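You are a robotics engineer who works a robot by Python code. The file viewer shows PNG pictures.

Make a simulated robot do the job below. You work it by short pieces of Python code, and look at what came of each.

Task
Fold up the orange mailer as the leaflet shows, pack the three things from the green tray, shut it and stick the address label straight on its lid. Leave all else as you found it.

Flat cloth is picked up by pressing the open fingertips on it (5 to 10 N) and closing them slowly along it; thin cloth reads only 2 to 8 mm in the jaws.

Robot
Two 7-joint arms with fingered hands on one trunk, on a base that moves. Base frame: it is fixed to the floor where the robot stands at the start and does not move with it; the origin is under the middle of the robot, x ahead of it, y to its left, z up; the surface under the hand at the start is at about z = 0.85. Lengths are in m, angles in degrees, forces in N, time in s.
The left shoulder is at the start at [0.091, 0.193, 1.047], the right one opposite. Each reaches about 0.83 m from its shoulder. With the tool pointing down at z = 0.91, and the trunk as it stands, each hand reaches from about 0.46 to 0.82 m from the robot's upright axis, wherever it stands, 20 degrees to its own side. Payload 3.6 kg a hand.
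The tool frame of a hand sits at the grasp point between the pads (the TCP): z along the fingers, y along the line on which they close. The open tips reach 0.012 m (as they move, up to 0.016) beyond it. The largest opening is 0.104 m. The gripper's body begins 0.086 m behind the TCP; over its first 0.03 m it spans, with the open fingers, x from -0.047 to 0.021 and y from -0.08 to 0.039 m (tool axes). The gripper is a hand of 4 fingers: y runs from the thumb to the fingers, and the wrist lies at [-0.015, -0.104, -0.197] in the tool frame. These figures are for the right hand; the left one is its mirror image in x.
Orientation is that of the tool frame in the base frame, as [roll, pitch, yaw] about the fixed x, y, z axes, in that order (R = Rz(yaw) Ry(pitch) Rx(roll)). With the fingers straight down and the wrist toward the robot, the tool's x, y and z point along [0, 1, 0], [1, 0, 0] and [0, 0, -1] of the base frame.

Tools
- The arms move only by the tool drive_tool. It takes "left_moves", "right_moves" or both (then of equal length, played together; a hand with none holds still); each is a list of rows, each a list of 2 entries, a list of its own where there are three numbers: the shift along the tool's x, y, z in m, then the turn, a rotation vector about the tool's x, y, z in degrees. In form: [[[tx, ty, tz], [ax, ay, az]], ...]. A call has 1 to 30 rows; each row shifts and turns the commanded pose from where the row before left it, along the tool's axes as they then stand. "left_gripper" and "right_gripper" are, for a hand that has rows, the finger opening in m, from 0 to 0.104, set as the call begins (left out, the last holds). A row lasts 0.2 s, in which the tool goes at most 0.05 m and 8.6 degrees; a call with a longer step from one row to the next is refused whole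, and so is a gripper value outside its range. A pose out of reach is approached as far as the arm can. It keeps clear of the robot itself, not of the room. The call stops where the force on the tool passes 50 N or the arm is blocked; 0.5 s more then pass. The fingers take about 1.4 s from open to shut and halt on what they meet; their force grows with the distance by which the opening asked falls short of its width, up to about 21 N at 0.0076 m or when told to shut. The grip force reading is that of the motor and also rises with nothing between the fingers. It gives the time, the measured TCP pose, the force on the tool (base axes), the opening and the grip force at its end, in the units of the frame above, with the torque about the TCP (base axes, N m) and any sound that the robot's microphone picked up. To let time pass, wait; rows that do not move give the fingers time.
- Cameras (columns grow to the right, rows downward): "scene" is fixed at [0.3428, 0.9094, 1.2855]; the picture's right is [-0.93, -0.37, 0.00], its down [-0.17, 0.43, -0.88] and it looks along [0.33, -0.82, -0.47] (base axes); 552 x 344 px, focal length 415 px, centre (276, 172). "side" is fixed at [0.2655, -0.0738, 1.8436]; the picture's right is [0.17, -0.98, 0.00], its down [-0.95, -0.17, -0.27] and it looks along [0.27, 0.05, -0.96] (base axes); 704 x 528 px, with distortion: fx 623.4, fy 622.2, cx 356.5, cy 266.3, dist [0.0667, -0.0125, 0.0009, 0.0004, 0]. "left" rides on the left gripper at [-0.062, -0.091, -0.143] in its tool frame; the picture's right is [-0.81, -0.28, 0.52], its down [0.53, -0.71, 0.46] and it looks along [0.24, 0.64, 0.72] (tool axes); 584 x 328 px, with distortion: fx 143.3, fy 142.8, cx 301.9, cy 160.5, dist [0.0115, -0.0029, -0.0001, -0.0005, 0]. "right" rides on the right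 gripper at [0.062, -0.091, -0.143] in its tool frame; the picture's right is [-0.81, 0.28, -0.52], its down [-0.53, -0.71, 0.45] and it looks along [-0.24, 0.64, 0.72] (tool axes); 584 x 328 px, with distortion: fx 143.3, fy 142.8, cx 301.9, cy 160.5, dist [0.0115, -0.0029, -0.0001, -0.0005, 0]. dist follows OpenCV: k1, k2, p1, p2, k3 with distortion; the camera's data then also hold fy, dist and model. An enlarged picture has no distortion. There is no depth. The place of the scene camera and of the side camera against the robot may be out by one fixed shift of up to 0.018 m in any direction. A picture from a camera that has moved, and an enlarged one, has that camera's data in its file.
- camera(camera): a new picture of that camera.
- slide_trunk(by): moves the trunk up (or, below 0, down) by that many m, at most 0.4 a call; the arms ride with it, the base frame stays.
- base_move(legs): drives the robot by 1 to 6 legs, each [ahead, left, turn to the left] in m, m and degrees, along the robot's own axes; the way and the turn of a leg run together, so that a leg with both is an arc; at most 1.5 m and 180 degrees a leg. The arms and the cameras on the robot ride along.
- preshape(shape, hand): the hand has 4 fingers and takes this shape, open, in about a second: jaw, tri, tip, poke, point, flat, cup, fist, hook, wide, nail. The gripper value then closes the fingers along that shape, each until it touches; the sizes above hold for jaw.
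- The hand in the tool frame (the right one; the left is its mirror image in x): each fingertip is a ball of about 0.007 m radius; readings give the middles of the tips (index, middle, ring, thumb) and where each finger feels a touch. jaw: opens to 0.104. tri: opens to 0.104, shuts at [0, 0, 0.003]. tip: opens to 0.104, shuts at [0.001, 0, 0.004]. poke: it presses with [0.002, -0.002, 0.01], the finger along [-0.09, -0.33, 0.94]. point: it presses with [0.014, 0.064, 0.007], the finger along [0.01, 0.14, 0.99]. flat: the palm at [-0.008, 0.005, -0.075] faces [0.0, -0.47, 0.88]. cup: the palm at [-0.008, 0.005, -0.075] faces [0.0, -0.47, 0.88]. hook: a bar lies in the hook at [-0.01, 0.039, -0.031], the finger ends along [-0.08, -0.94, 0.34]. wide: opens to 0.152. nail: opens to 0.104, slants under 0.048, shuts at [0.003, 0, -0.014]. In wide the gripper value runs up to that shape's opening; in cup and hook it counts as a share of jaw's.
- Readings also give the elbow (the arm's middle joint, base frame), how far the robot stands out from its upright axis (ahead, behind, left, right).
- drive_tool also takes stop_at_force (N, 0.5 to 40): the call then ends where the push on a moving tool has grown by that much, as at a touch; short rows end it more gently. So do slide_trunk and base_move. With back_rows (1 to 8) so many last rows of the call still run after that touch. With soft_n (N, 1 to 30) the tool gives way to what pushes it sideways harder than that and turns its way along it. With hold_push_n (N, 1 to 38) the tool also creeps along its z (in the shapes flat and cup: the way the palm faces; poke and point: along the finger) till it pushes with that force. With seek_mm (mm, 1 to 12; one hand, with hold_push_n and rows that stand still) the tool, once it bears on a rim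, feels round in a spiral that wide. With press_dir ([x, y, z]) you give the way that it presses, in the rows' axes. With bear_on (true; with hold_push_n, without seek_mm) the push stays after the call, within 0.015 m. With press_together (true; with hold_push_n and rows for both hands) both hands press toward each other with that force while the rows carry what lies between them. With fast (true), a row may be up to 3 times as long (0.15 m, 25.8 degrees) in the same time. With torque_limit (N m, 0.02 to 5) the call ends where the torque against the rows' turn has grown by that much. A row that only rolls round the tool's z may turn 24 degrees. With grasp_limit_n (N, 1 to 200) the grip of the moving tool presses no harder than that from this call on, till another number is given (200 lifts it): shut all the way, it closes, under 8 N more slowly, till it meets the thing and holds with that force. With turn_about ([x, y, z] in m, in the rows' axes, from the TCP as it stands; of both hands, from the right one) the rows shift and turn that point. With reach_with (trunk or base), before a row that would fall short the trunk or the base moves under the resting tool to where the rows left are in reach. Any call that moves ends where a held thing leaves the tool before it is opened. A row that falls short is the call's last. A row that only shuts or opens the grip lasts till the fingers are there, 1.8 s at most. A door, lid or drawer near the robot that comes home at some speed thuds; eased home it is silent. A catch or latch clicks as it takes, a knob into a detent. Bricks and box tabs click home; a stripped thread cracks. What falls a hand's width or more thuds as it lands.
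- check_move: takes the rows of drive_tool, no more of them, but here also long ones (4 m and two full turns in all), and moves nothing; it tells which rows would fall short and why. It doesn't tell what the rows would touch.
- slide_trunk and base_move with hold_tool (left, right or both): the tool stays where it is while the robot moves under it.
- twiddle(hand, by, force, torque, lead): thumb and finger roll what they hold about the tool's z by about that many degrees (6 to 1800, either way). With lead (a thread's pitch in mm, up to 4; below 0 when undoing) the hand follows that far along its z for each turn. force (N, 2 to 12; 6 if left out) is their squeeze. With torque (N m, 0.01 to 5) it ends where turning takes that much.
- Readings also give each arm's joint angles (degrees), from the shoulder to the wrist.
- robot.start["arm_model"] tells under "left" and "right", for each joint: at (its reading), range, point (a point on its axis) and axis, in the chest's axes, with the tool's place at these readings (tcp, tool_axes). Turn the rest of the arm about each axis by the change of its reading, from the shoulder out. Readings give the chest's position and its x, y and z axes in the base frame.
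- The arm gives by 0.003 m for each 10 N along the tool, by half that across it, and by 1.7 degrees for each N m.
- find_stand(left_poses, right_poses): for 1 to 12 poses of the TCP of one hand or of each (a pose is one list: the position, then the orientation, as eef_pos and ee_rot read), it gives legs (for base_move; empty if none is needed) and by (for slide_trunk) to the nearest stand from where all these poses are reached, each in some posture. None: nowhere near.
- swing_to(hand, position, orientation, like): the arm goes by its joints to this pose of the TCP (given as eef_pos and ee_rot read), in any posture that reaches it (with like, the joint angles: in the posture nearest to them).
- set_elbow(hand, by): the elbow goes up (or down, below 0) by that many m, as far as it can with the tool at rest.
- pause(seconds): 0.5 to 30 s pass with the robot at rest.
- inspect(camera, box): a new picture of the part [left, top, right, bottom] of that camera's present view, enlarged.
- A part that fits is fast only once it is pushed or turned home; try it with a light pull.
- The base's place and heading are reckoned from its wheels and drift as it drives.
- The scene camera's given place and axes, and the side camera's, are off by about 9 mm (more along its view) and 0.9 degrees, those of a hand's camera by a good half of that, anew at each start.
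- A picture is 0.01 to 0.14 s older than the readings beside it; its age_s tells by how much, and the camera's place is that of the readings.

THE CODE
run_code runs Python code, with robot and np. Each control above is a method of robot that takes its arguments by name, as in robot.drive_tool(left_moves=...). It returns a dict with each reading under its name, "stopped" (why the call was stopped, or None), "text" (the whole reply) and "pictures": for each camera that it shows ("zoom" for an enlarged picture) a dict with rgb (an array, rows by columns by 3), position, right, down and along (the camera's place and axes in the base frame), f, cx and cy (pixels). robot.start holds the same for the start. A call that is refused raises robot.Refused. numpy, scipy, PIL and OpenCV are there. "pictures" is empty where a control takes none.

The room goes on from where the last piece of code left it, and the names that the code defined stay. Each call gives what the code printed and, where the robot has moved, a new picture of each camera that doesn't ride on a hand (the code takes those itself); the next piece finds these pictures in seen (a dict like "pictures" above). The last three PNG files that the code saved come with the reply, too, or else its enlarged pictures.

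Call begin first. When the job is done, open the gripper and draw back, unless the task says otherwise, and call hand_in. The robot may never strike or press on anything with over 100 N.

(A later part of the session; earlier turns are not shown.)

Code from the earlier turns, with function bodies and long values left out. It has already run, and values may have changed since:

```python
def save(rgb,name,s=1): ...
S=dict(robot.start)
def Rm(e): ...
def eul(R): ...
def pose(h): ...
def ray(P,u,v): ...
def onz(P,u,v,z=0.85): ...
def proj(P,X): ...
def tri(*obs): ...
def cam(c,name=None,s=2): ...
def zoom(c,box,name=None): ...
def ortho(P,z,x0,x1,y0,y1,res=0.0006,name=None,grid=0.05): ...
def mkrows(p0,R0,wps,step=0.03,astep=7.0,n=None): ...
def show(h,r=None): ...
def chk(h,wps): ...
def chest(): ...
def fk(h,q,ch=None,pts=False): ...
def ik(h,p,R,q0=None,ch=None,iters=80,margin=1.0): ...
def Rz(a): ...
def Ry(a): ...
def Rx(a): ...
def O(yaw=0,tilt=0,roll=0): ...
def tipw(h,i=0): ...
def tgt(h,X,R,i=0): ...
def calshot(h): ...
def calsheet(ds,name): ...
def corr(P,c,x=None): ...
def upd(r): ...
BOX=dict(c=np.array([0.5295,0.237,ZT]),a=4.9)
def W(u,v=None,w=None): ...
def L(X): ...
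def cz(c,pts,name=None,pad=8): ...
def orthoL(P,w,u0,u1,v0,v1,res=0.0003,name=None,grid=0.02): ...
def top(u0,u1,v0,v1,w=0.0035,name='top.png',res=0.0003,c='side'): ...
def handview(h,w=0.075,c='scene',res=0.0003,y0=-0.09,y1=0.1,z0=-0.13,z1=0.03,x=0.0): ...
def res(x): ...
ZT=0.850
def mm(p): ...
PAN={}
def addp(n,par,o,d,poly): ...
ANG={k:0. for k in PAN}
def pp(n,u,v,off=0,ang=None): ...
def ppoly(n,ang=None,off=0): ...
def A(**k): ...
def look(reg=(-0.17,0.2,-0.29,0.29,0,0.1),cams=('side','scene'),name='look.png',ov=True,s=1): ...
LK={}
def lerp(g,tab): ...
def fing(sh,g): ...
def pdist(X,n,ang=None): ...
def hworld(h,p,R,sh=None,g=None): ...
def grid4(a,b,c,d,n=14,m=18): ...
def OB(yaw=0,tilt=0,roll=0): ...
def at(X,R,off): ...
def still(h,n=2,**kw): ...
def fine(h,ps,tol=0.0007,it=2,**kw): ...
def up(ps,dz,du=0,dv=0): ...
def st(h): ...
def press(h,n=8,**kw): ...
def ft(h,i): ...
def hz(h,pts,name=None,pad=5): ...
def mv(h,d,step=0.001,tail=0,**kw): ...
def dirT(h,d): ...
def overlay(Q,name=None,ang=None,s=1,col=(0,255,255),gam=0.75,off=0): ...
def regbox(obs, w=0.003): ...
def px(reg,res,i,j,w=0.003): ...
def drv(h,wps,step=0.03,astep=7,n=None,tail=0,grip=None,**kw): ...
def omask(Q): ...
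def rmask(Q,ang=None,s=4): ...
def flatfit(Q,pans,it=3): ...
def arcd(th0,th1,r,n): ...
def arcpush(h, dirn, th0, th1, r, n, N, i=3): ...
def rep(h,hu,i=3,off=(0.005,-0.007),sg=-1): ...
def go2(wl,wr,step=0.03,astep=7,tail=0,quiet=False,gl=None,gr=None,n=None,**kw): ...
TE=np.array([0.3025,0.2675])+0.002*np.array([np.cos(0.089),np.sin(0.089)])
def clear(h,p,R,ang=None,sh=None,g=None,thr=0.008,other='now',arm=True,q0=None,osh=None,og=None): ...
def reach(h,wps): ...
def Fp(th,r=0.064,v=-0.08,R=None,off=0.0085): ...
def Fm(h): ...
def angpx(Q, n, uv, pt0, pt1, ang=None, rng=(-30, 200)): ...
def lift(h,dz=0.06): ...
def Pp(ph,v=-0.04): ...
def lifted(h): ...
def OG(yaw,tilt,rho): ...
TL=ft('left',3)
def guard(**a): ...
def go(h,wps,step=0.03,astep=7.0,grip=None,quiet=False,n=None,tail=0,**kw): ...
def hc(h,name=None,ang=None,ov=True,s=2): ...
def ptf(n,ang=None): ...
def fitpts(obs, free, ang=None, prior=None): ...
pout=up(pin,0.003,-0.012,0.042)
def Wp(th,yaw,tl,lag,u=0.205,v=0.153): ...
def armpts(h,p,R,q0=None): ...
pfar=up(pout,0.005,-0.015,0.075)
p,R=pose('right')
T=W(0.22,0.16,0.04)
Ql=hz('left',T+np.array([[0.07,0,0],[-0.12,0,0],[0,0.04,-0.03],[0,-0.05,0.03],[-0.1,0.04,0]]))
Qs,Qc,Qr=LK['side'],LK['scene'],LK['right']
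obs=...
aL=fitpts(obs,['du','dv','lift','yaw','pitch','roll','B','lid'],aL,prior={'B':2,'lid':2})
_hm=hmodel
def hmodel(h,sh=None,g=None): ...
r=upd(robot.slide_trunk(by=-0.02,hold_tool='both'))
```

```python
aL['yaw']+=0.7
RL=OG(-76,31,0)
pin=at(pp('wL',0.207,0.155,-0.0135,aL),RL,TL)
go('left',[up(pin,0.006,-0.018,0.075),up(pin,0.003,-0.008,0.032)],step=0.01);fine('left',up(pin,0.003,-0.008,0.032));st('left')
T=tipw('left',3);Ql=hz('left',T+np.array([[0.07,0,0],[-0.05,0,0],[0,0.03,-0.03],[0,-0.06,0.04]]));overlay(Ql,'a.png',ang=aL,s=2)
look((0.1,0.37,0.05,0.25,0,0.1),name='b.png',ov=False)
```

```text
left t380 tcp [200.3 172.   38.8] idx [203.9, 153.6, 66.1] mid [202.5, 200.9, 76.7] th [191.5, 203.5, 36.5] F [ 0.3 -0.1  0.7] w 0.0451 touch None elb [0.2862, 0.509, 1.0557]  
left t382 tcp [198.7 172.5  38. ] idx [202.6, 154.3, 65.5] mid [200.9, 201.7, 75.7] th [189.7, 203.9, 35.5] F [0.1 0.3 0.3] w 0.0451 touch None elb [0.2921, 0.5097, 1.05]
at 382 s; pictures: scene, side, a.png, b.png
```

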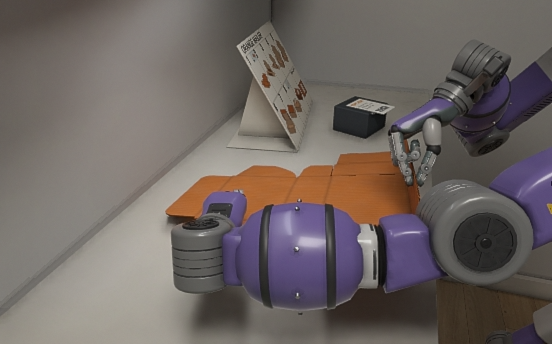

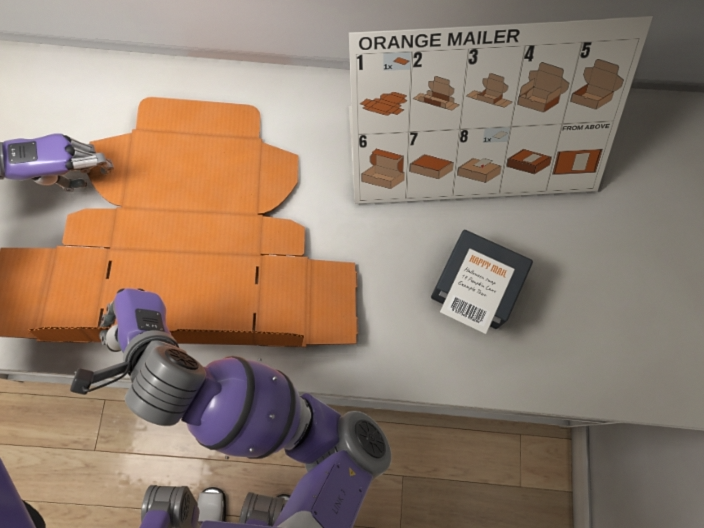

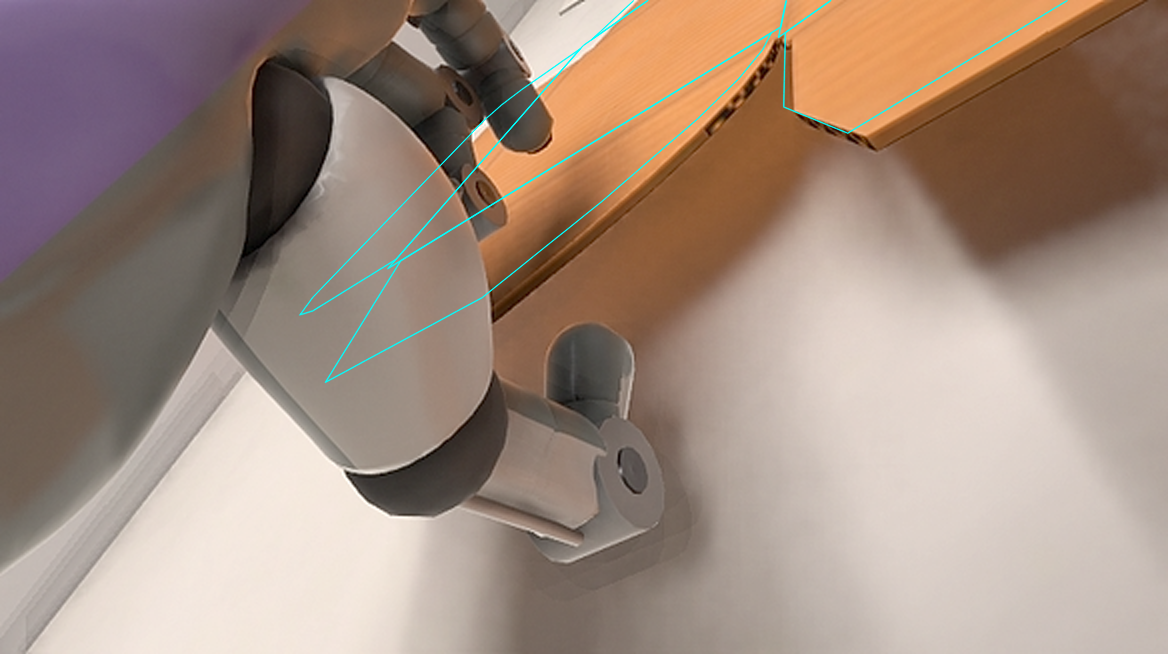

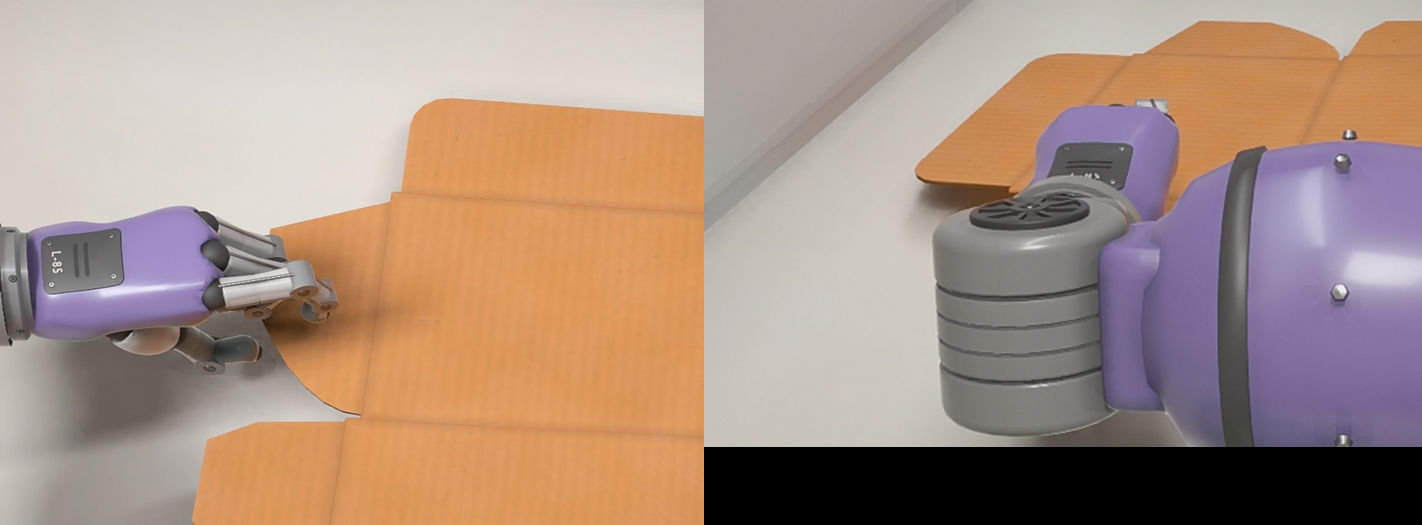

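```python
go('left',[up(pin,-0.002,-0.004,0.02),up(pin,-0.002,0.002,0.002)],step=0.006)
T=tipw('left',3);Ql=hz('left',T+np.array([[0.07,0,0],[-0.05,0,0],[0,0.03,-0.03],[0,-0.06,0.04]]));overlay(Ql,'a.png',ang=aL,s=2)
look((0.1,0.37,0.05,0.25,0,0.1),name='b.png',ov=False,cams=('side',))
```

```text
left t384 tcp [210.9 140.4  36.2] idx [214.7, 122.1, 63.6] mid [213.3, 169.5, 73.9] th [202.1, 171.9, 33.8] F [ 0.6 -0.1 -0.1] w 0.0451 touch None elb [0.307, 0.4927, 1.0643]
at 384 s; pictures: scene, side, a.png, b.png
```

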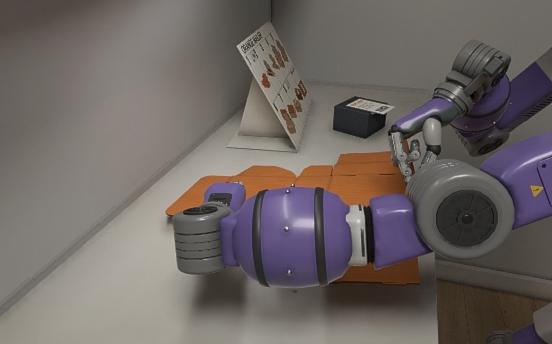

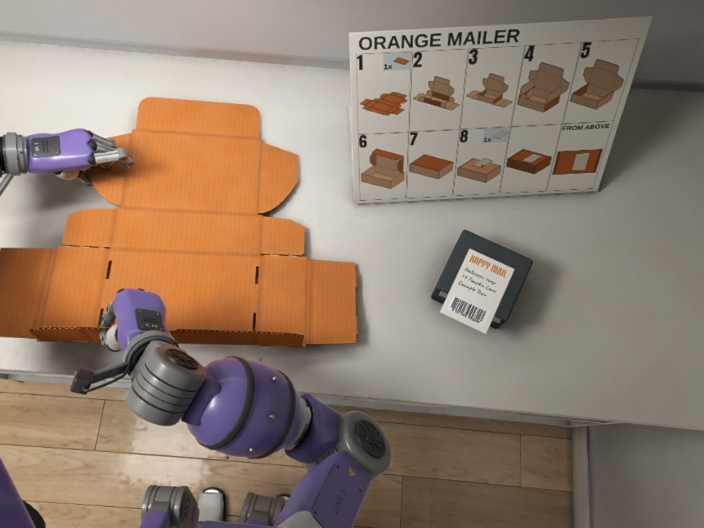

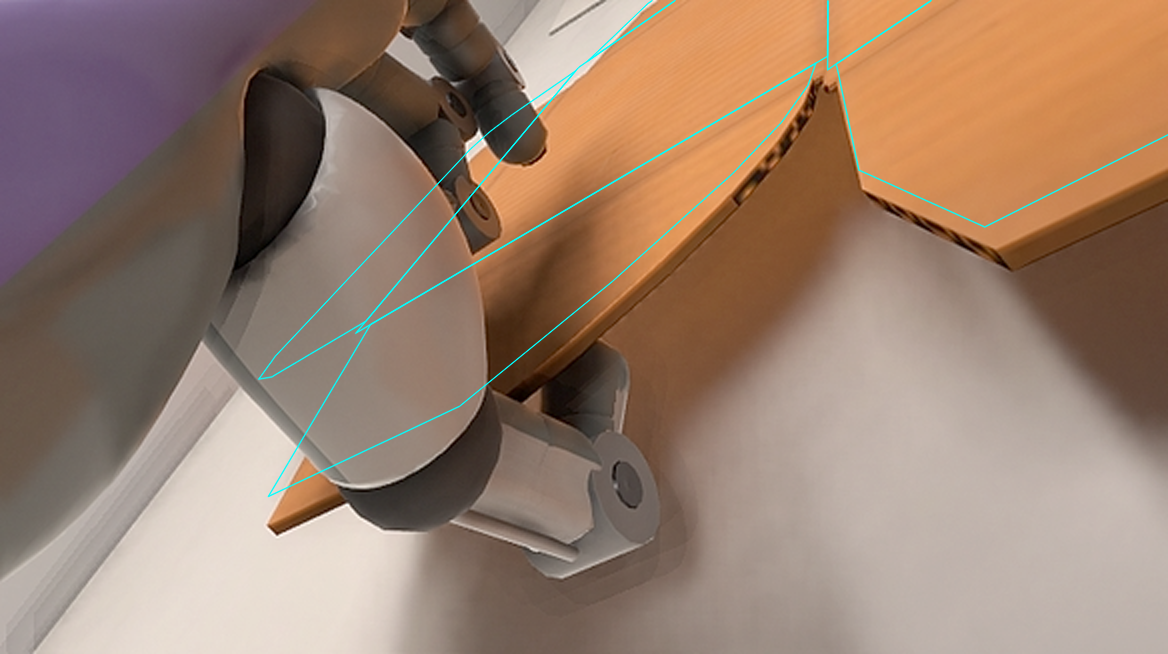

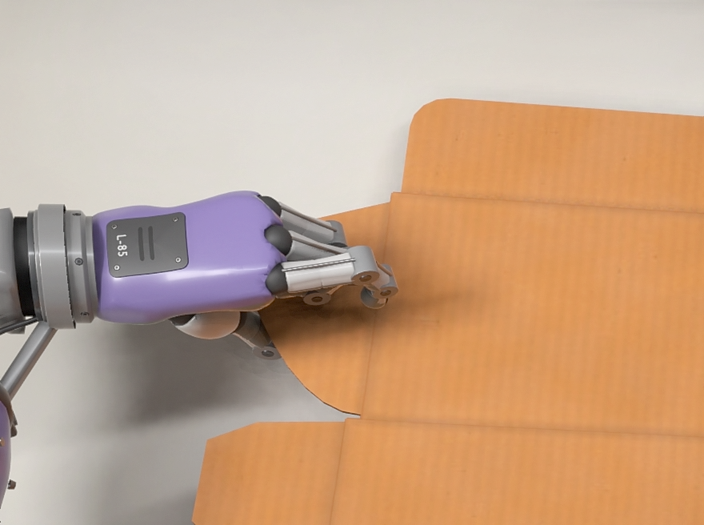

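```python
p,R=pose('right');X=L(p)
tg=(W(X[0]-0.010,X[1]+0.022,0.072),OB(-3,2,30))
guard(right_moves=mkrows(p,R,[tg],0.01))
go2([up(pose('left'),-0.009,0.001,-0.002)],[tg],step=0.006,tail=1)
mv('right',[0,0,-0.008],step=0.001,stop_at_force=2.5)
still('right',3,right_gripper=0.035);
go('right',[up(pose('right'),0.05,0.005,-0.01)],step=0.02)
T=tipw('left',3);Ql=hz('left',T+np.array([[0.07,0,0],[-0.05,0,0],[0,0.03,-0.03],[0,-0.06,0.04]]));overlay(Ql,'a.png',col=None,s=2)
look((-0.1,0.37,-0.28,0.28,0,0.05),name='b.png')
```

```text
left t386 tcp [209.7 138.4  27.4] idx [213.4, 120.2, 54.9] mid [212.1, 167.6, 65.1] th [200.2, 170.8, 24.1] F [ 0.   0.  -0.1] w 0.0456 touch [None, None, None, [-0.0021, -0.0262, -0.0213]] elb [0.3095, 0.4893, 1.0671]  
right t386 tcp [-80.3 100.3  72.6] idx [-75.1, 107.2, 72.6] mid [-86.3, 63.4, 118.4] th [-88.0, 105.3, 72.3] F [-0.3 -0.9 -0.1] w 0.0003 touch [[0.0047, 0.0, 0.0034], None, None, [0.0051, -0.0024, 0.0025]] elb [0.2108, -0.0445, 0.9312]  
right t388 tcp [-80.7 100.9  65.6] idx [-75.5, 107.8, 65.6] mid [-86.5, 64.0, 111.5] th [-88.3, 105.8, 65.3] F [-0.1  0.3  0.3] w 0.0003 touch [[0.0045, -0.0002, 0.0044], None, None, [0.0046, -0.0034, 0.0023]] elb [0.2106, -0.0486, 0.9287]  
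right t391 tcp [-76.1  92.8 113.1] idx [-51.0, 93.2, 110.2] mid [-83.4, 61.4, 149.1] th [-102.4, 96.3, 109.6] F [-0.7 -0.2  0.1] w 0.0372 touch None elb [0.2363, -0.0306, 0.9418]
at 391 s; pictures: scene, side, a.png, b.png
```

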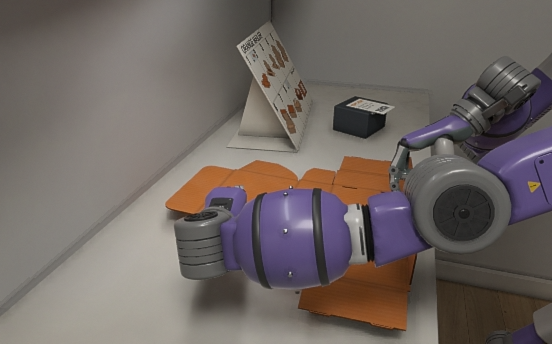

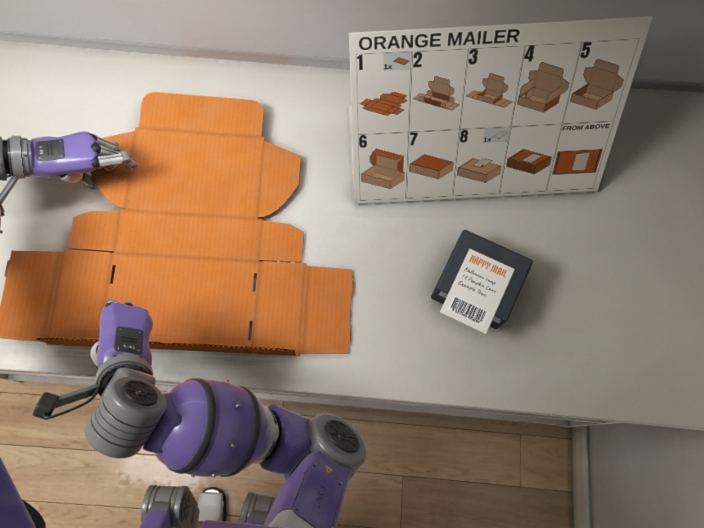

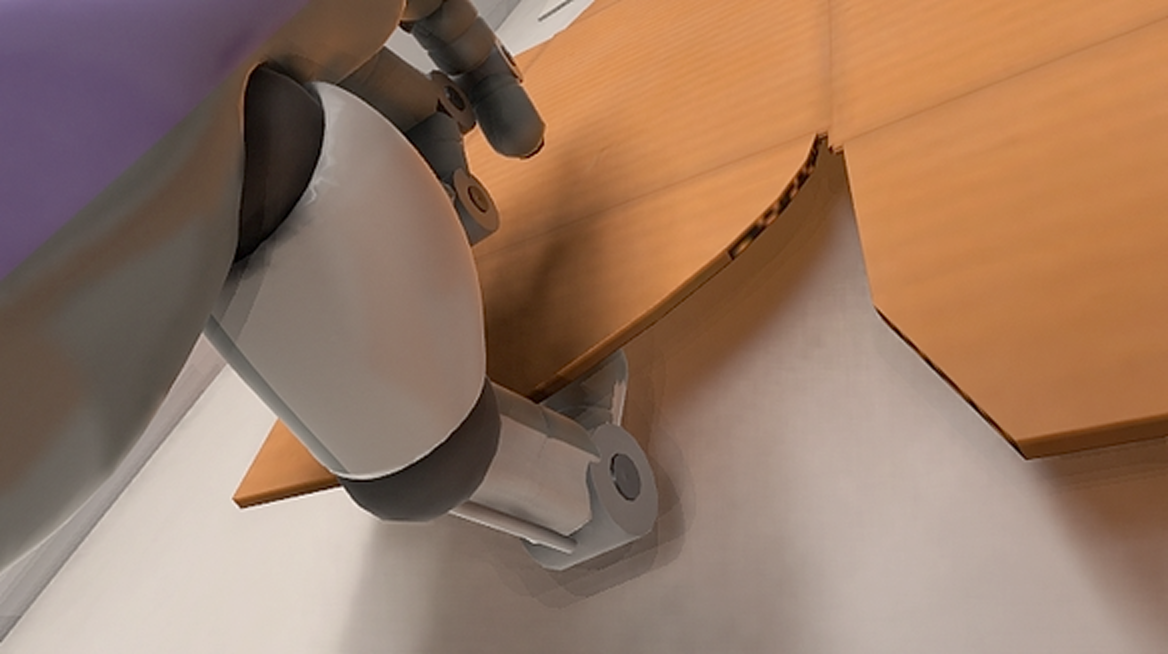

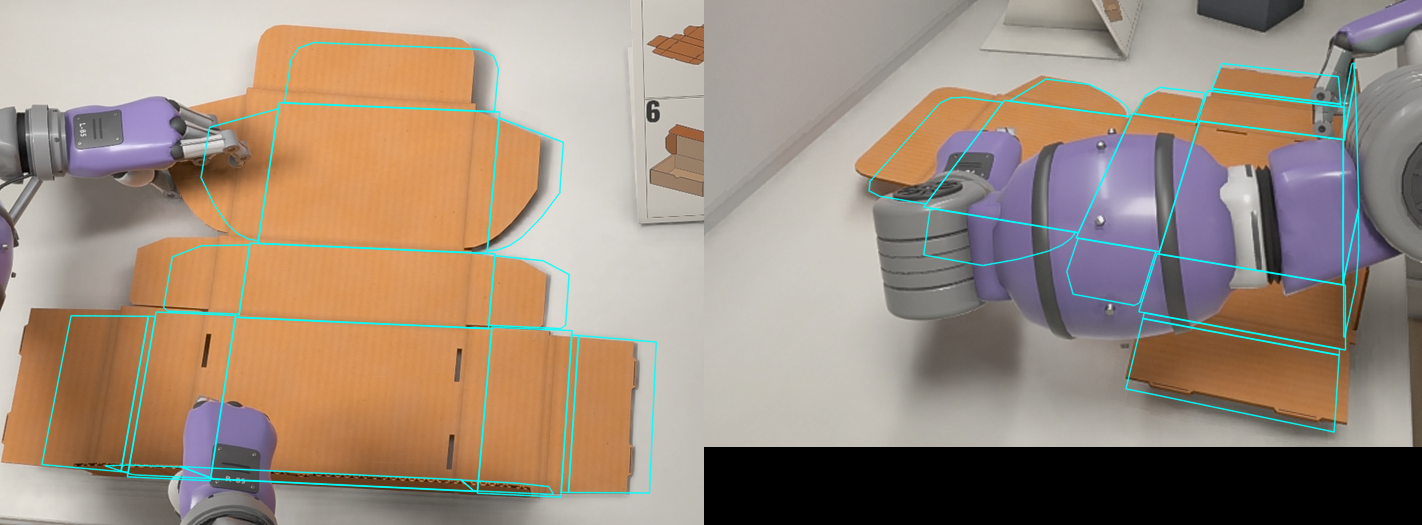

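```python
BOX['c']=W(0,0.02,0);BOX['a']-=0.3
ph=at([-0.012,0.01,0.0105],OB(78,0,0),[0,0,0.003])
go('right',[(W(-0.02,0.0,0.15),OB(30,0,10)),up(ph,0.12)],step=0.03)
upd(robot.preshape(shape='jaw',hand='right'));still('right',2,right_gripper=0.095,grasp_limit_n=200)
print(S['right_joint angles'],clear('right',*ph,thr=0.02))
go('right',[up(ph,0.03)],step=0.03);fine('right',up(ph,0.025))
go('right',[up(ph,0.003)],step=0.005)
press('right',22);st('left')
Q=cz('side',[W(u,v,0) for u in(-0.12,0.38) for v in(-0.29,0.29)])
flatfit(Q,[('IR',1),('IR',0),('IR',2),('IL',1),('IL',2),('IL',0)]);ANG.update(B=9);overlay(Q,'a.png',s=1.5)
```

```text
right t394 tcp [-12.1   6.6 133.7] idx [-7.0, 30.9, 129.5] mid [-3.5, 0.7, 180.9] th [-17.7, -19.4, 130.5] F [-0.7  0.2 -0.5] w 0.0372 touch None elb [0.3288, -0.0873, 1.039]  
[77.1, 23.7, -49.4, 112.4, 70.3, -84.8, -10.4] base:itip 0, table:itip 3
right t397 tcp [-10.4  10.1  43.4] idx [-3.7, 63.9, 39.4] mid [11.4, 62.3, 39.8] th [-21.7, -44.0, 40.2] F [0.1 0.4 0.3] w 0.0966 touch None elb [0.3, -0.0937, 1.0053]  
right t400 tcp [-13.3   9.6  17.5] idx [-6.6, 63.4, 13.1] mid [8.5, 61.8, 13.5] th [-24.6, -44.5, 14.7] F [0.8 0.3 3. ] w 0.0964 touch [None, [-0.0142, 0.0569, 0.0106], None, None] elb [0.2884, -0.0961, 0.9975]  
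right t401 tcp [-12.2   9.3  12.7] idx [-5.6, 63.2, 9.6] mid [10.0, 59.3, 11.2] th [-24.2, -45.6, 8.5] F [-1.2 -3.3 21.5] w 0.0952 touch [[0.0059, 0.0524, 0.0117], [-0.0086, 0.0553, 0.0117], None, [0.0005, -0.0556, 0.0088]] elb [0.2853, -0.0971, 0.9917]  
left t401 tcp [207.6 119.7  27.4] idx [211.4, 101.5, 54.8] mid [209.7, 148.9, 65.1] th [198.1, 151.8, 23.9] F [-0.5 -0.1 -1.9] w 0.0457 touch [None, None, None, [-0.0022, -0.0271, -0.0193]] elb [0.3088, 0.488, 1.0664]  
{'c': array([0.4335, 0.2472, 0.85  ]), 'a': 7.231756944752382} 1.2304141267276771
at 401 s; pictures: scene, side, a.png
```

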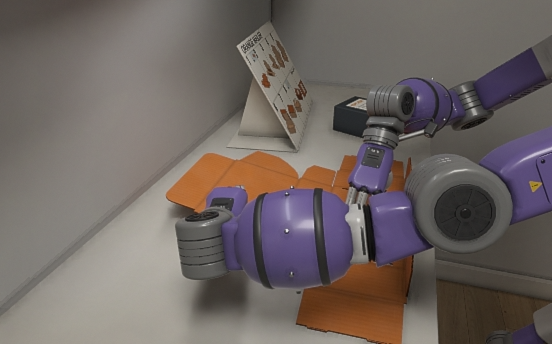

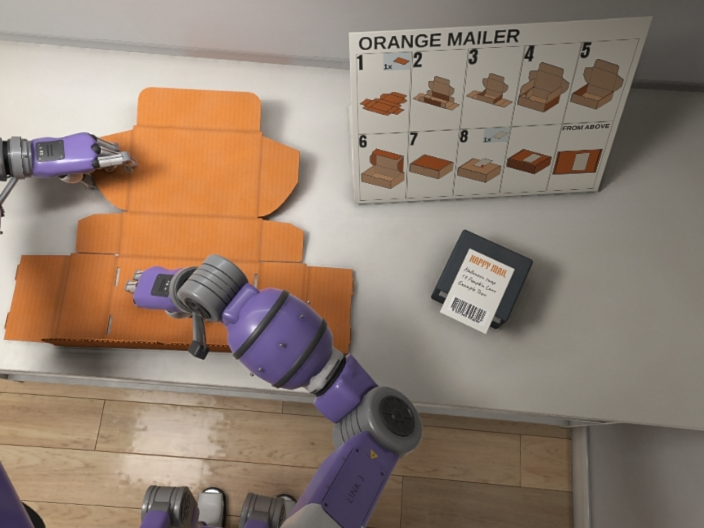

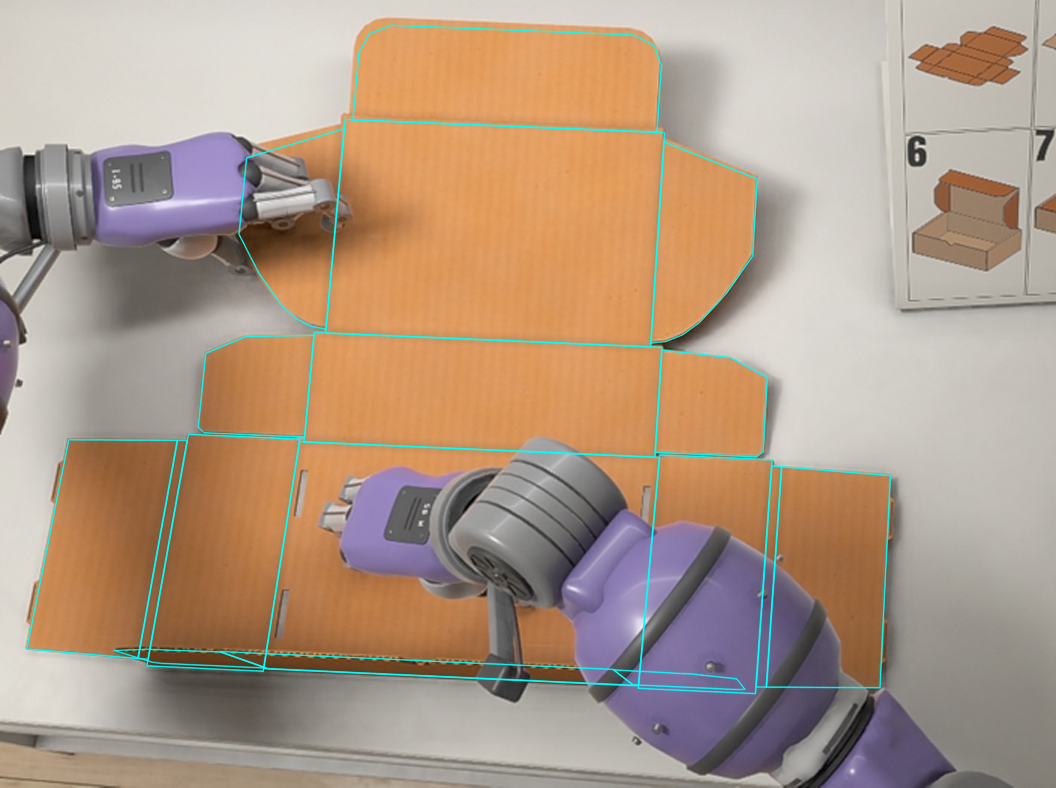

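```python
keys=np.array([(9,-76,31,14),(25,-77,36,12),(45,-80,45,17),(70,-85,50,22),(95,-85,55,27)],float)
def Wpath(th):
    k=[np.interp(th,keys[:,0],keys[:,j]) for j in(1,2,3)];dl=np.interp(th,[5,20],[3,9])
    a=A(B=th,lid=dl,wL=dl+2);return at(pp('wL',0.205,0.152,-0.0085,a),OG(k[0],k[1],th+9-k[2]),TL),a
for th in(12,30,50,70,88):
    p_,a=Wpath(th);print(th,np.round(L(p_[0]+p_[1]@TL),3),clear('left',*p_,ang=a,thr=0.012),'| R',clear('right',*pose('right'),ang=a,other=None,thr=0.02))
go('left',[Wpath(t)[0] for t in np.arange(12,50.1,3.8)],n=1,tail=2)
ANG.update(B=50,lid=9,wL=11);look((-0.1,0.3,-0.2,0.28,0,0.2),name='a.png');st('right')
```

```text
12 [0.202 0.153 0.031] wL:ttip -1 | R base:ttip -1, table:ttip 2
30 [0.183 0.153 0.073] wL:ttip -1 | R base:ttip -1, table:ttip 2
50 [0.152 0.153 0.105] wL:ttip -1 | R base:ttip -1, table:ttip 2
70 [0.112 0.153 0.125] wL:ttip -1 | R base:ttip -1, table:ttip 2
88 [0.072 0.153 0.13 ] wL:ttip -1 | R base:ttip -1, table:ttip 2
left t404 tcp [148.3 119.2 117.3] idx [128.3, 108.3, 141.5] mid [131.5, 156.7, 141.5] th [151.4, 150.9, 105.1] F [ 2.4  1.7 -1.9] w 0.0451 touch [None, None, None, [-0.0032, -0.026, -0.0186]] elb [0.212, 0.4972, 0.9662]  
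right t404 tcp [-10.6   8.5  13.8] idx [-5.2, 60.7, 10.4] mid [12.4, 59.0, 11.5] th [-21.8, -45.2, 8.8] F [-3.1 -4.3 22.4] w 0.0961 touch [[0.0056, 0.0512, 0.0108], [-0.0081, 0.0555, 0.0121], None, [-0.0002, -0.0549, 0.009]] elb [0.2829, -0.1013, 0.9945]
at 404 s; pictures: scene, side, a.png
```

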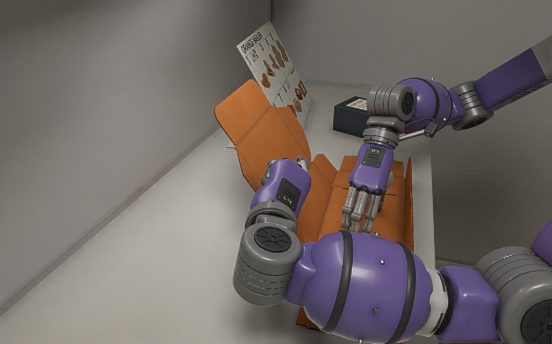

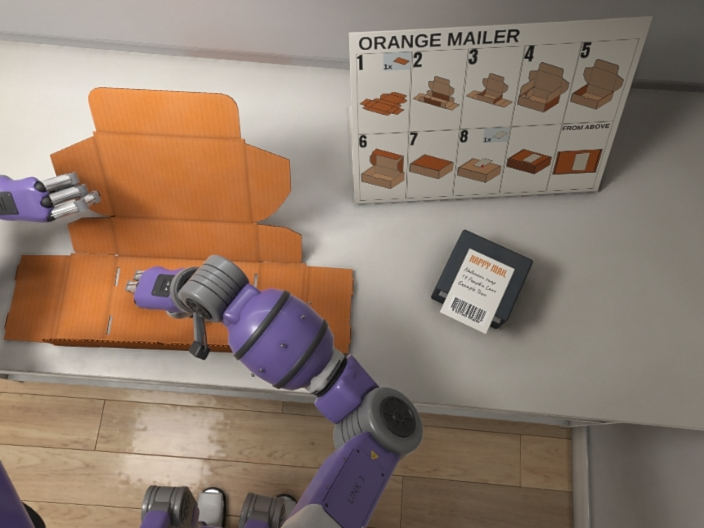

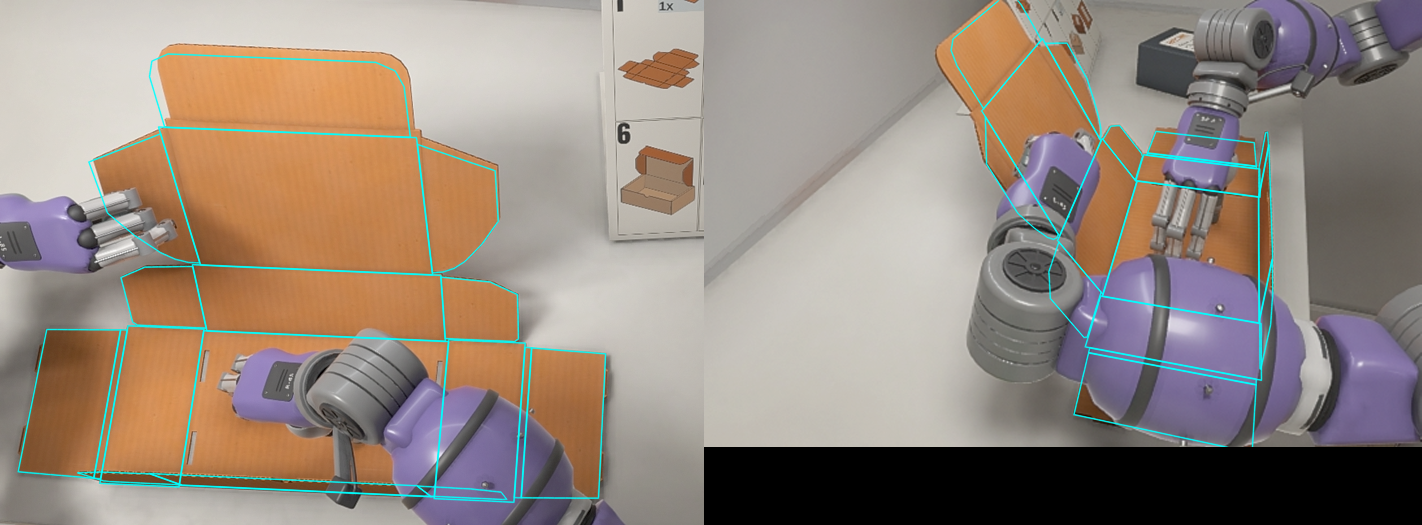

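```python
print(clear('left',*pose('left'),thr=0.03))
r=upd(robot.set_elbow(hand='left',by=0.04));st('left');print(S['left_joint angles'])
go('left',[Wpath(t)[0] for t in np.arange(54,90.1,4)],n=1,tail=2);print(S['left_joint angles'])
ANG.update(B=90,lid=6,wL=10);print(clear('left',*pose('left'),thr=0.03));look((-0.1,0.2,-0.2,0.28,0,0.29),name='a.png');st('right')
```

```text
wL:ttip -1
left t405 tcp [147.9 119.2 117.5] idx [128.0, 108.3, 141.6] mid [131.2, 156.7, 141.8] th [151.7, 150.0, 103.8] F [ 1.  -0.  -1.7] w 0.0465 touch [None, None, None, [-0.0027, -0.0266, -0.0164]] elb [0.1982, 0.5727, 1.0041]  
[57.3, 36.1, -21.3, 69.6, 130.6, -71.6, -126.9]
left t408 tcp [ 53.6 123.8 140.7] idx [22.4, 117.2, 150.0] mid [32.3, 164.6, 153.1] th [67.8, 153.0, 133.0] F [ 2.6 -0.9 -0.2] w 0.0451 touch [None, None, None, [-0.0032, -0.0247, -0.0175]] elb [0.1261, 0.5808, 0.9764]  
[39.2, 38.9, -8.7, 88.4, 134.1, -80.0, -155.8]
wL:ttip -3
right t408 tcp [-9.9  8.9 12.2] idx [-3.5, 63.2, 9.5] mid [12.4, 60.3, 10.3] th [-21.8, -45.6, 9.1] F [-4.3 -5.8 23. ] w 0.0922 touch [None, [-0.0084, 0.0576, 0.0125], None, [0.0025, -0.0598, 0.009]] elb [0.2839, -0.0965, 0.9937]
at 408 s; pictures: scene, side, a.png
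```

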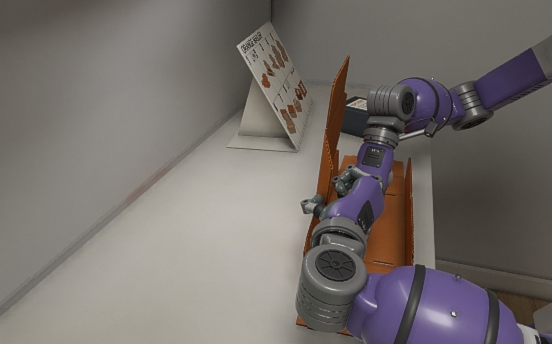

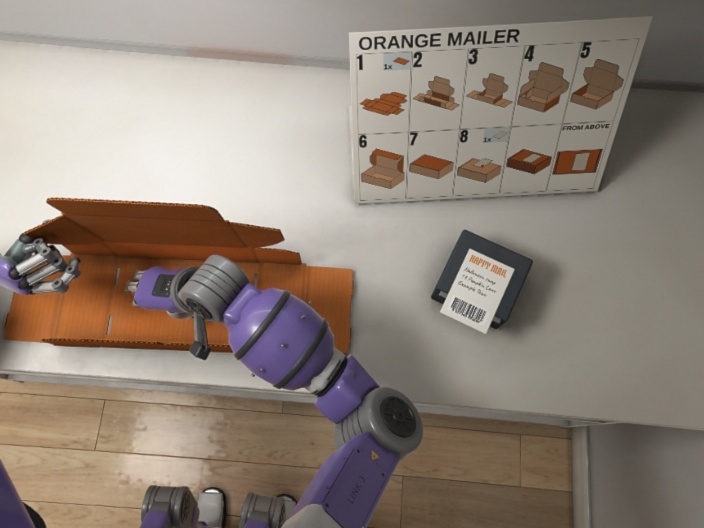

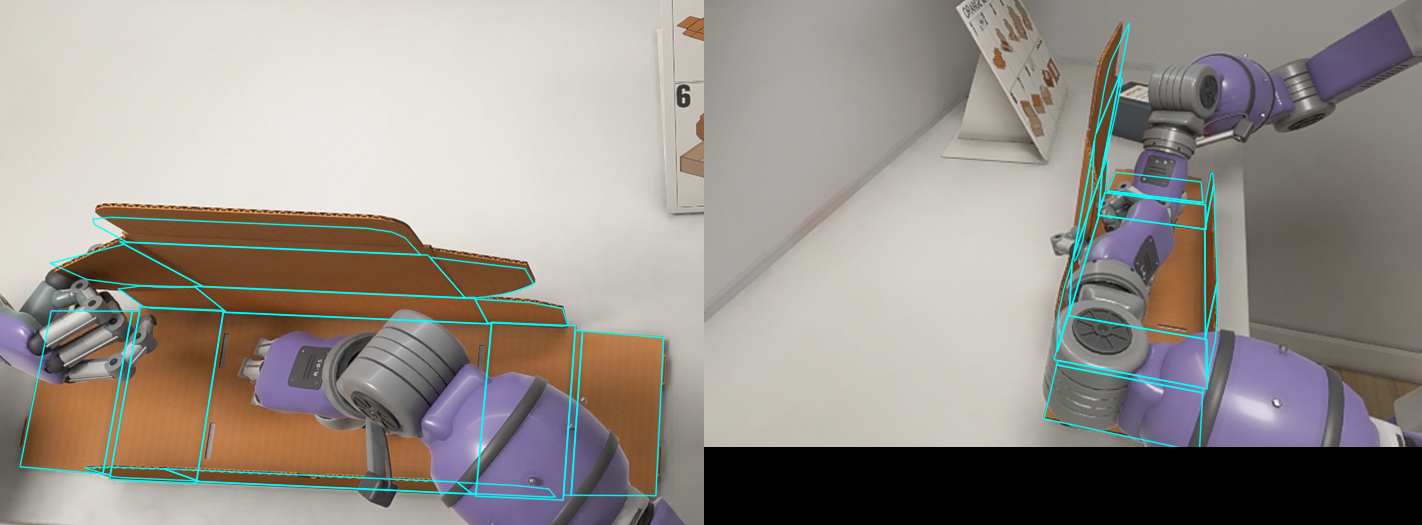

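```python
go('left',[Wpath(t)[0] for t in np.arange(84,41,-6)],n=1,tail=1)
go('left',[up(pose('left'),0.0,0.0,0.03),up(pose('left'),0.03,-0.02,0.09)],step=0.015)
go('left',[(W(-0.02,0.40,0.2),OG(-50,25,0))],step=0.04)
ANG.update(B=55,lid=0,wL=0);look((-0.1,0.25,-0.28,0.28,0,0.25),name='a.png')
```

```text
left t411 tcp [166.1 121.1 104.5] idx [149.6, 109.1, 130.6] mid [150.9, 157.6, 131.2] th [167.2, 153.8, 91.4] F [-0.4  0.1  0. ] w 0.0452 touch None elb [0.2097, 0.5609, 1.007]  
left t412 tcp [146.4 208.9 135.7] idx [129.9, 196.9, 161.8] mid [131.1, 245.3, 162.4] th [147.5, 241.5, 122.6] F [-0.4 -0.3  0.8] w 0.0452 touch None elb [0.1903, 0.6013, 1.0282]  
left t415 tcp [-19.7 401.4 199.9] idx [-6.3, 384.5, 225.1] mid [-27.7, 425.2, 240.4] th [-42.9, 427.8, 200.1] F [ 0.6 -0.6  0.1] w 0.0452 touch None elb [-0.0179, 0.6778, 1.1116]
at 415 s; pictures: scene, side, a.png
```

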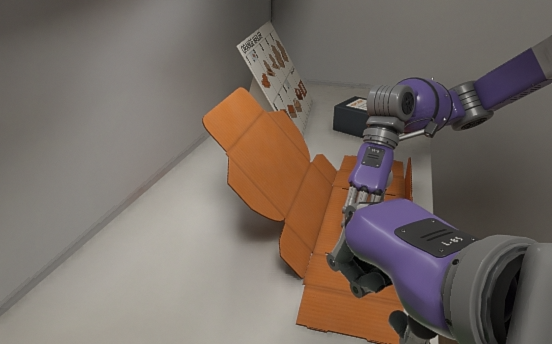

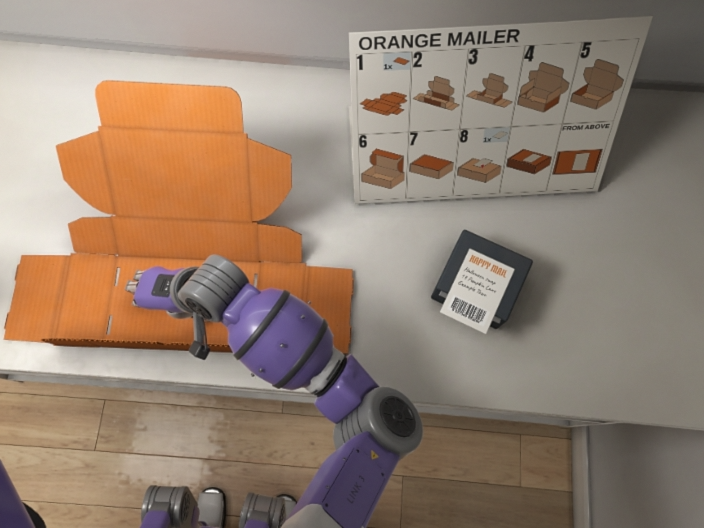

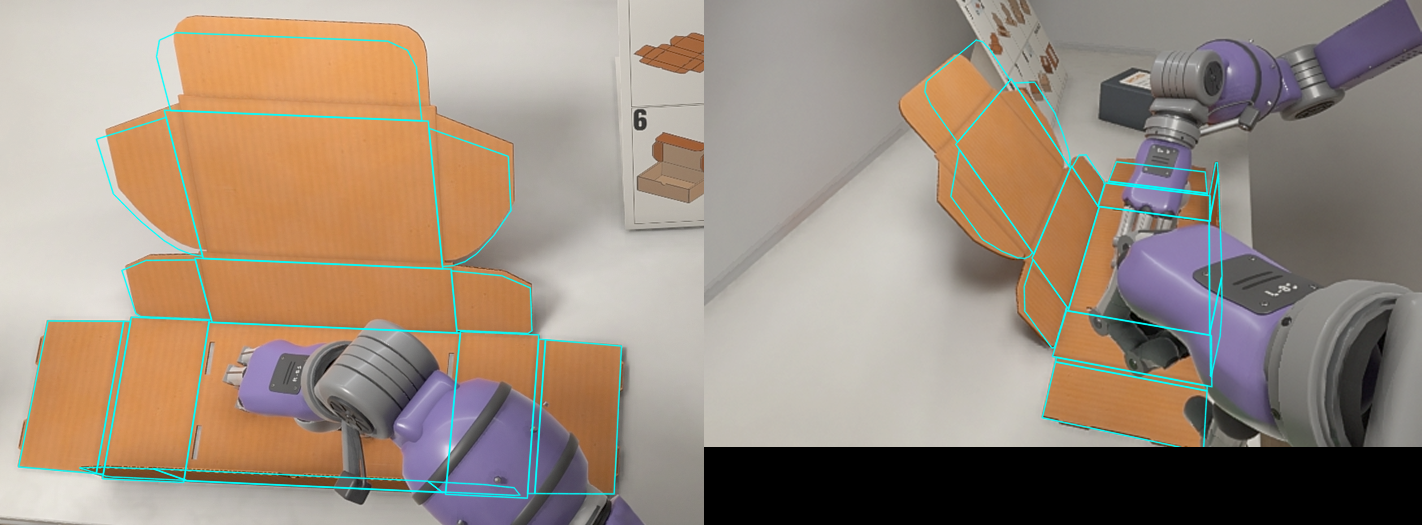

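```python
ANG.update(B=50,lid=-2)
def mind(h,p,R,ang,sh,g=None,skip=('itip',),skip3=True,pans=None):
    X,r,N=hworld(h,p,R,sh,g);k=~np.isin(N,skip)
    if skip3:
        for s_ in skip:
            idx=np.where(N==s_[0]+'3')[0];k[idx[1:]]=False
    X,r=X[k],r[k];XL=L(X)
    d=min((pdist(XL,n,ang)-r).min() for n in (pans or PAN));return min(d,(XL[:,2]-r).min())
def armd(h,p,R,ang,q0=None):
    q,e,X,r,N=armpts(h,p,R,q0);XL=L(X);d=min((pdist(XL,n,ang)-r).min() for n in PAN)
    xr=((X-np.r_[TE,0])@Rz(5.1))[:,0];d=min(d,(np.hypot(np.maximum(-xr,0),np.maximum(X[:,2]-ZT,0))-r).min())
    return q,e,d
upd(robot.preshape(shape='point',hand='left'));TP=ft('left',0);print(TP)
import itertools
for th in(50,80,110,135):
    dl=0 if th==50 else 10;a=A(B=th,lid=dl,wL=dl*0.8);X=pp('wL',0.245,0.148,-0.0085,a);res_=[]
    for yaw,tl,rho in itertools.product((-60,-75,-90,-105),(25,40,55),(-30,-15,0,20)):
        p_=at(X,OG(yaw,tl,rho),TP);d=mind('left',*p_,a,'point')
        if d>0.0:
            q,e,da=armd('left',*p_,a)
            if e<0.002 and q[3]>20: res_.append((round(d*1000,1),yaw,tl,rho,round(da*1000),np.round(q).tolist()))
    print(th,np.round(X,3));[print('   ',x) for x in sorted(res_,reverse=True)[:6]]
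```

```text
[-0.0133  0.0635 -0.0011]
50 [0.191 0.148 0.125]
80 [0.092 0.149 0.169]
    (np.float64(4.6), -75, 25, -30, 195, [-60.0, 124.0, 65.0, 68.0, 162.0, -72.0, -66.0])
    (np.float64(4.2), -90, 55, -30, 83, [65.0, 41.0, -30.0, 51.0, 141.0, -93.0, -67.0])
    (np.float64(3.0), -90, 55, -15, 88, [68.0, 39.0, -30.0, 47.0, 140.0, -95.0, -82.0])
    (np.float64(1.7), -90, 55, 0, 93, [70.0, 38.0, -29.0, 45.0, 138.0, -97.0, -96.0])
    (np.float64(1.7), -105, 40, 20, 147, [84.0, 36.0, -34.0, 41.0, 120.0, -105.0, -112.0])
    (np.float64(1.4), -90, 40, 0, 142, [71.0, 44.0, -31.0, 57.0, 128.0, -91.0, -87.0])
110 [0.006 0.149 0.155]
    (np.float64(10.5), -105, 40, -15, 110, [66.0, 43.0, -31.0, 60.0, 132.0, -105.0, -79.0])
    (np.float64(10.0), -75, 25, -30, 211, [-45.0, 111.0, 46.0, 93.0, 163.0, -60.0, -69.0])
    (np.float64(10.0), -90, 25, -15, 200, [-61.0, 114.0, 64.0, 84.0, 162.0, -70.0, -88.0])
    (np.float64(10.0), -105, 25, 0, 192, [-60.0, 121.0, 63.0, 77.0, 163.0, -77.0, -107.0])
    (np.float64(9.3), -105, 40, 0, 128, [65.0, 46.0, -31.0, 67.0, 131.0, -100.0, -90.0])
    (np.float64(8.1), -105, 55, -15, 60, [61.0, 40.0, -31.0, 54.0, 143.0, -105.0, -84.0])
135 [-0.052  0.149  0.111]
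    (np.float64(13.2), -75, 25, -30, 205, [-39.0, 106.0, 32.0, 104.0, 163.0, -53.0, -76.0])
    (np.float64(13.1), -105, 25, 0, 145, [52.0, 57.0, -27.0, 90.0, 123.0, -90.0, -85.0])
    (np.float64(12.9), -90, 25, -15, 144, [43.0, 63.0, -24.0, 95.0, 127.0, -80.0, -68.0])
    (np.float64(12.4), -60, 25, -30, 220, [-16.0, 92.0, 18.0, 118.0, 134.0, -43.0, -43.0])
    (np.float64(11.8), -75, 25, -15, 176, [24.0, 76.0, -15.0, 110.0, 131.0, -58.0, -63.0])
    (np.float64(11.4), -90, 25, 0, 161, [36.0, 68.0, -20.0, 102.0, 129.0, -70.0, -81.0])
at 416 s; pictures: scene, side
```

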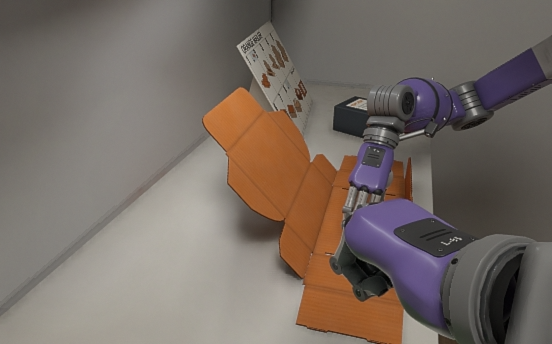

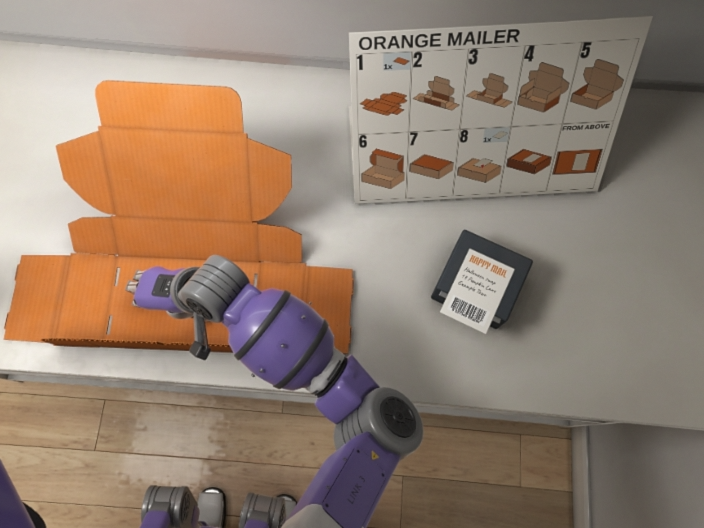

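```python
def gaps(h,p,R,ang,sh,g=None,pans=None):
    X,r,N=hworld(h,p,R,sh,g);XL=L(X);D=np.array([pdist(XL,n,ang)-r for n in (pans or PAN)]).min(0);D=np.minimum(D,XL[:,2]-r)
    return {k:D[N==k].min() for k in set(N)}
a=A(B=50,lid=-2);res_=[]
for yaw,tl,rho,fu,off in itertools.product((-70,-80,-90),(45,55,62),(-20,-10,0),(0.195,0.215),(0.016,0.024)):
    fv=0.14 if fu<0.2 else 0.15
    p_=at(pp('wL',fu,fv,-off,a),OG(yaw,tl,rho),TP);G=gaps('left',*p_,a,'point')
    di=min(G[k] for k in('i2','i3','itip'));do=min(v for k,v in G.items() if k not in('i2','i3','itip'))
    if di>-0.001 and do>0.002:
        q,e,da=armd('left',*p_,a);res_.append((round(e*1000),-round(q[3]),round(di*1000,1),round(do*1000,1),yaw,tl,rho,fu,off,round(da*1000)))
[print(x) for x in sorted(res_)[:14]]
```

```text
(0, -35, np.float64(2.3), np.float64(4.2), -70, 55, -20, 0.195, 0.024, 36)
(0, -34, np.float64(-0.3), np.float64(3.3), -70, 45, -10, 0.215, 0.024, 77)
(0, -33, np.float64(0.9), np.float64(3.9), -70, 45, -20, 0.215, 0.024, 86)
(0, -29, np.float64(2.4), np.float64(5.2), -70, 55, -10, 0.195, 0.024, 29)
(0, -27, np.float64(2.8), np.float64(6.9), -70, 55, -20, 0.215, 0.024, 52)
(0, -18, np.float64(4.0), np.float64(3.1), -70, 62, -20, 0.215, 0.024, 30)
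(0, -11, np.float64(2.1), np.float64(6.6), -70, 55, -10, 0.215, 0.024, 49)
(8, -17, np.float64(1.9), np.float64(6.5), -70, 55, 0, 0.215, 0.024, 47)
(20, -18, np.float64(-0.6), np.float64(3.6), -80, 55, -20, 0.195, 0.016, 52)
(21, -3, np.float64(3.1), np.float64(3.1), -80, 45, -20, 0.195, 0.024, 79)
(24, -20, np.float64(2.3), np.float64(5.8), -80, 45, 0, 0.215, 0.024, 92)
(26, -3, np.float64(3.8), np.float64(6.7), -80, 45, -10, 0.215, 0.024, 92)
(27, -19, np.float64(-0.0), np.float64(8.0), -80, 55, -20, 0.215, 0.016, 67)
(27, -18, np.float64(7.0), np.float64(2.8), -80, 55, -20, 0.195, 0.024, 51)
at 416 s; pictures: none, as the robot has not moved
```

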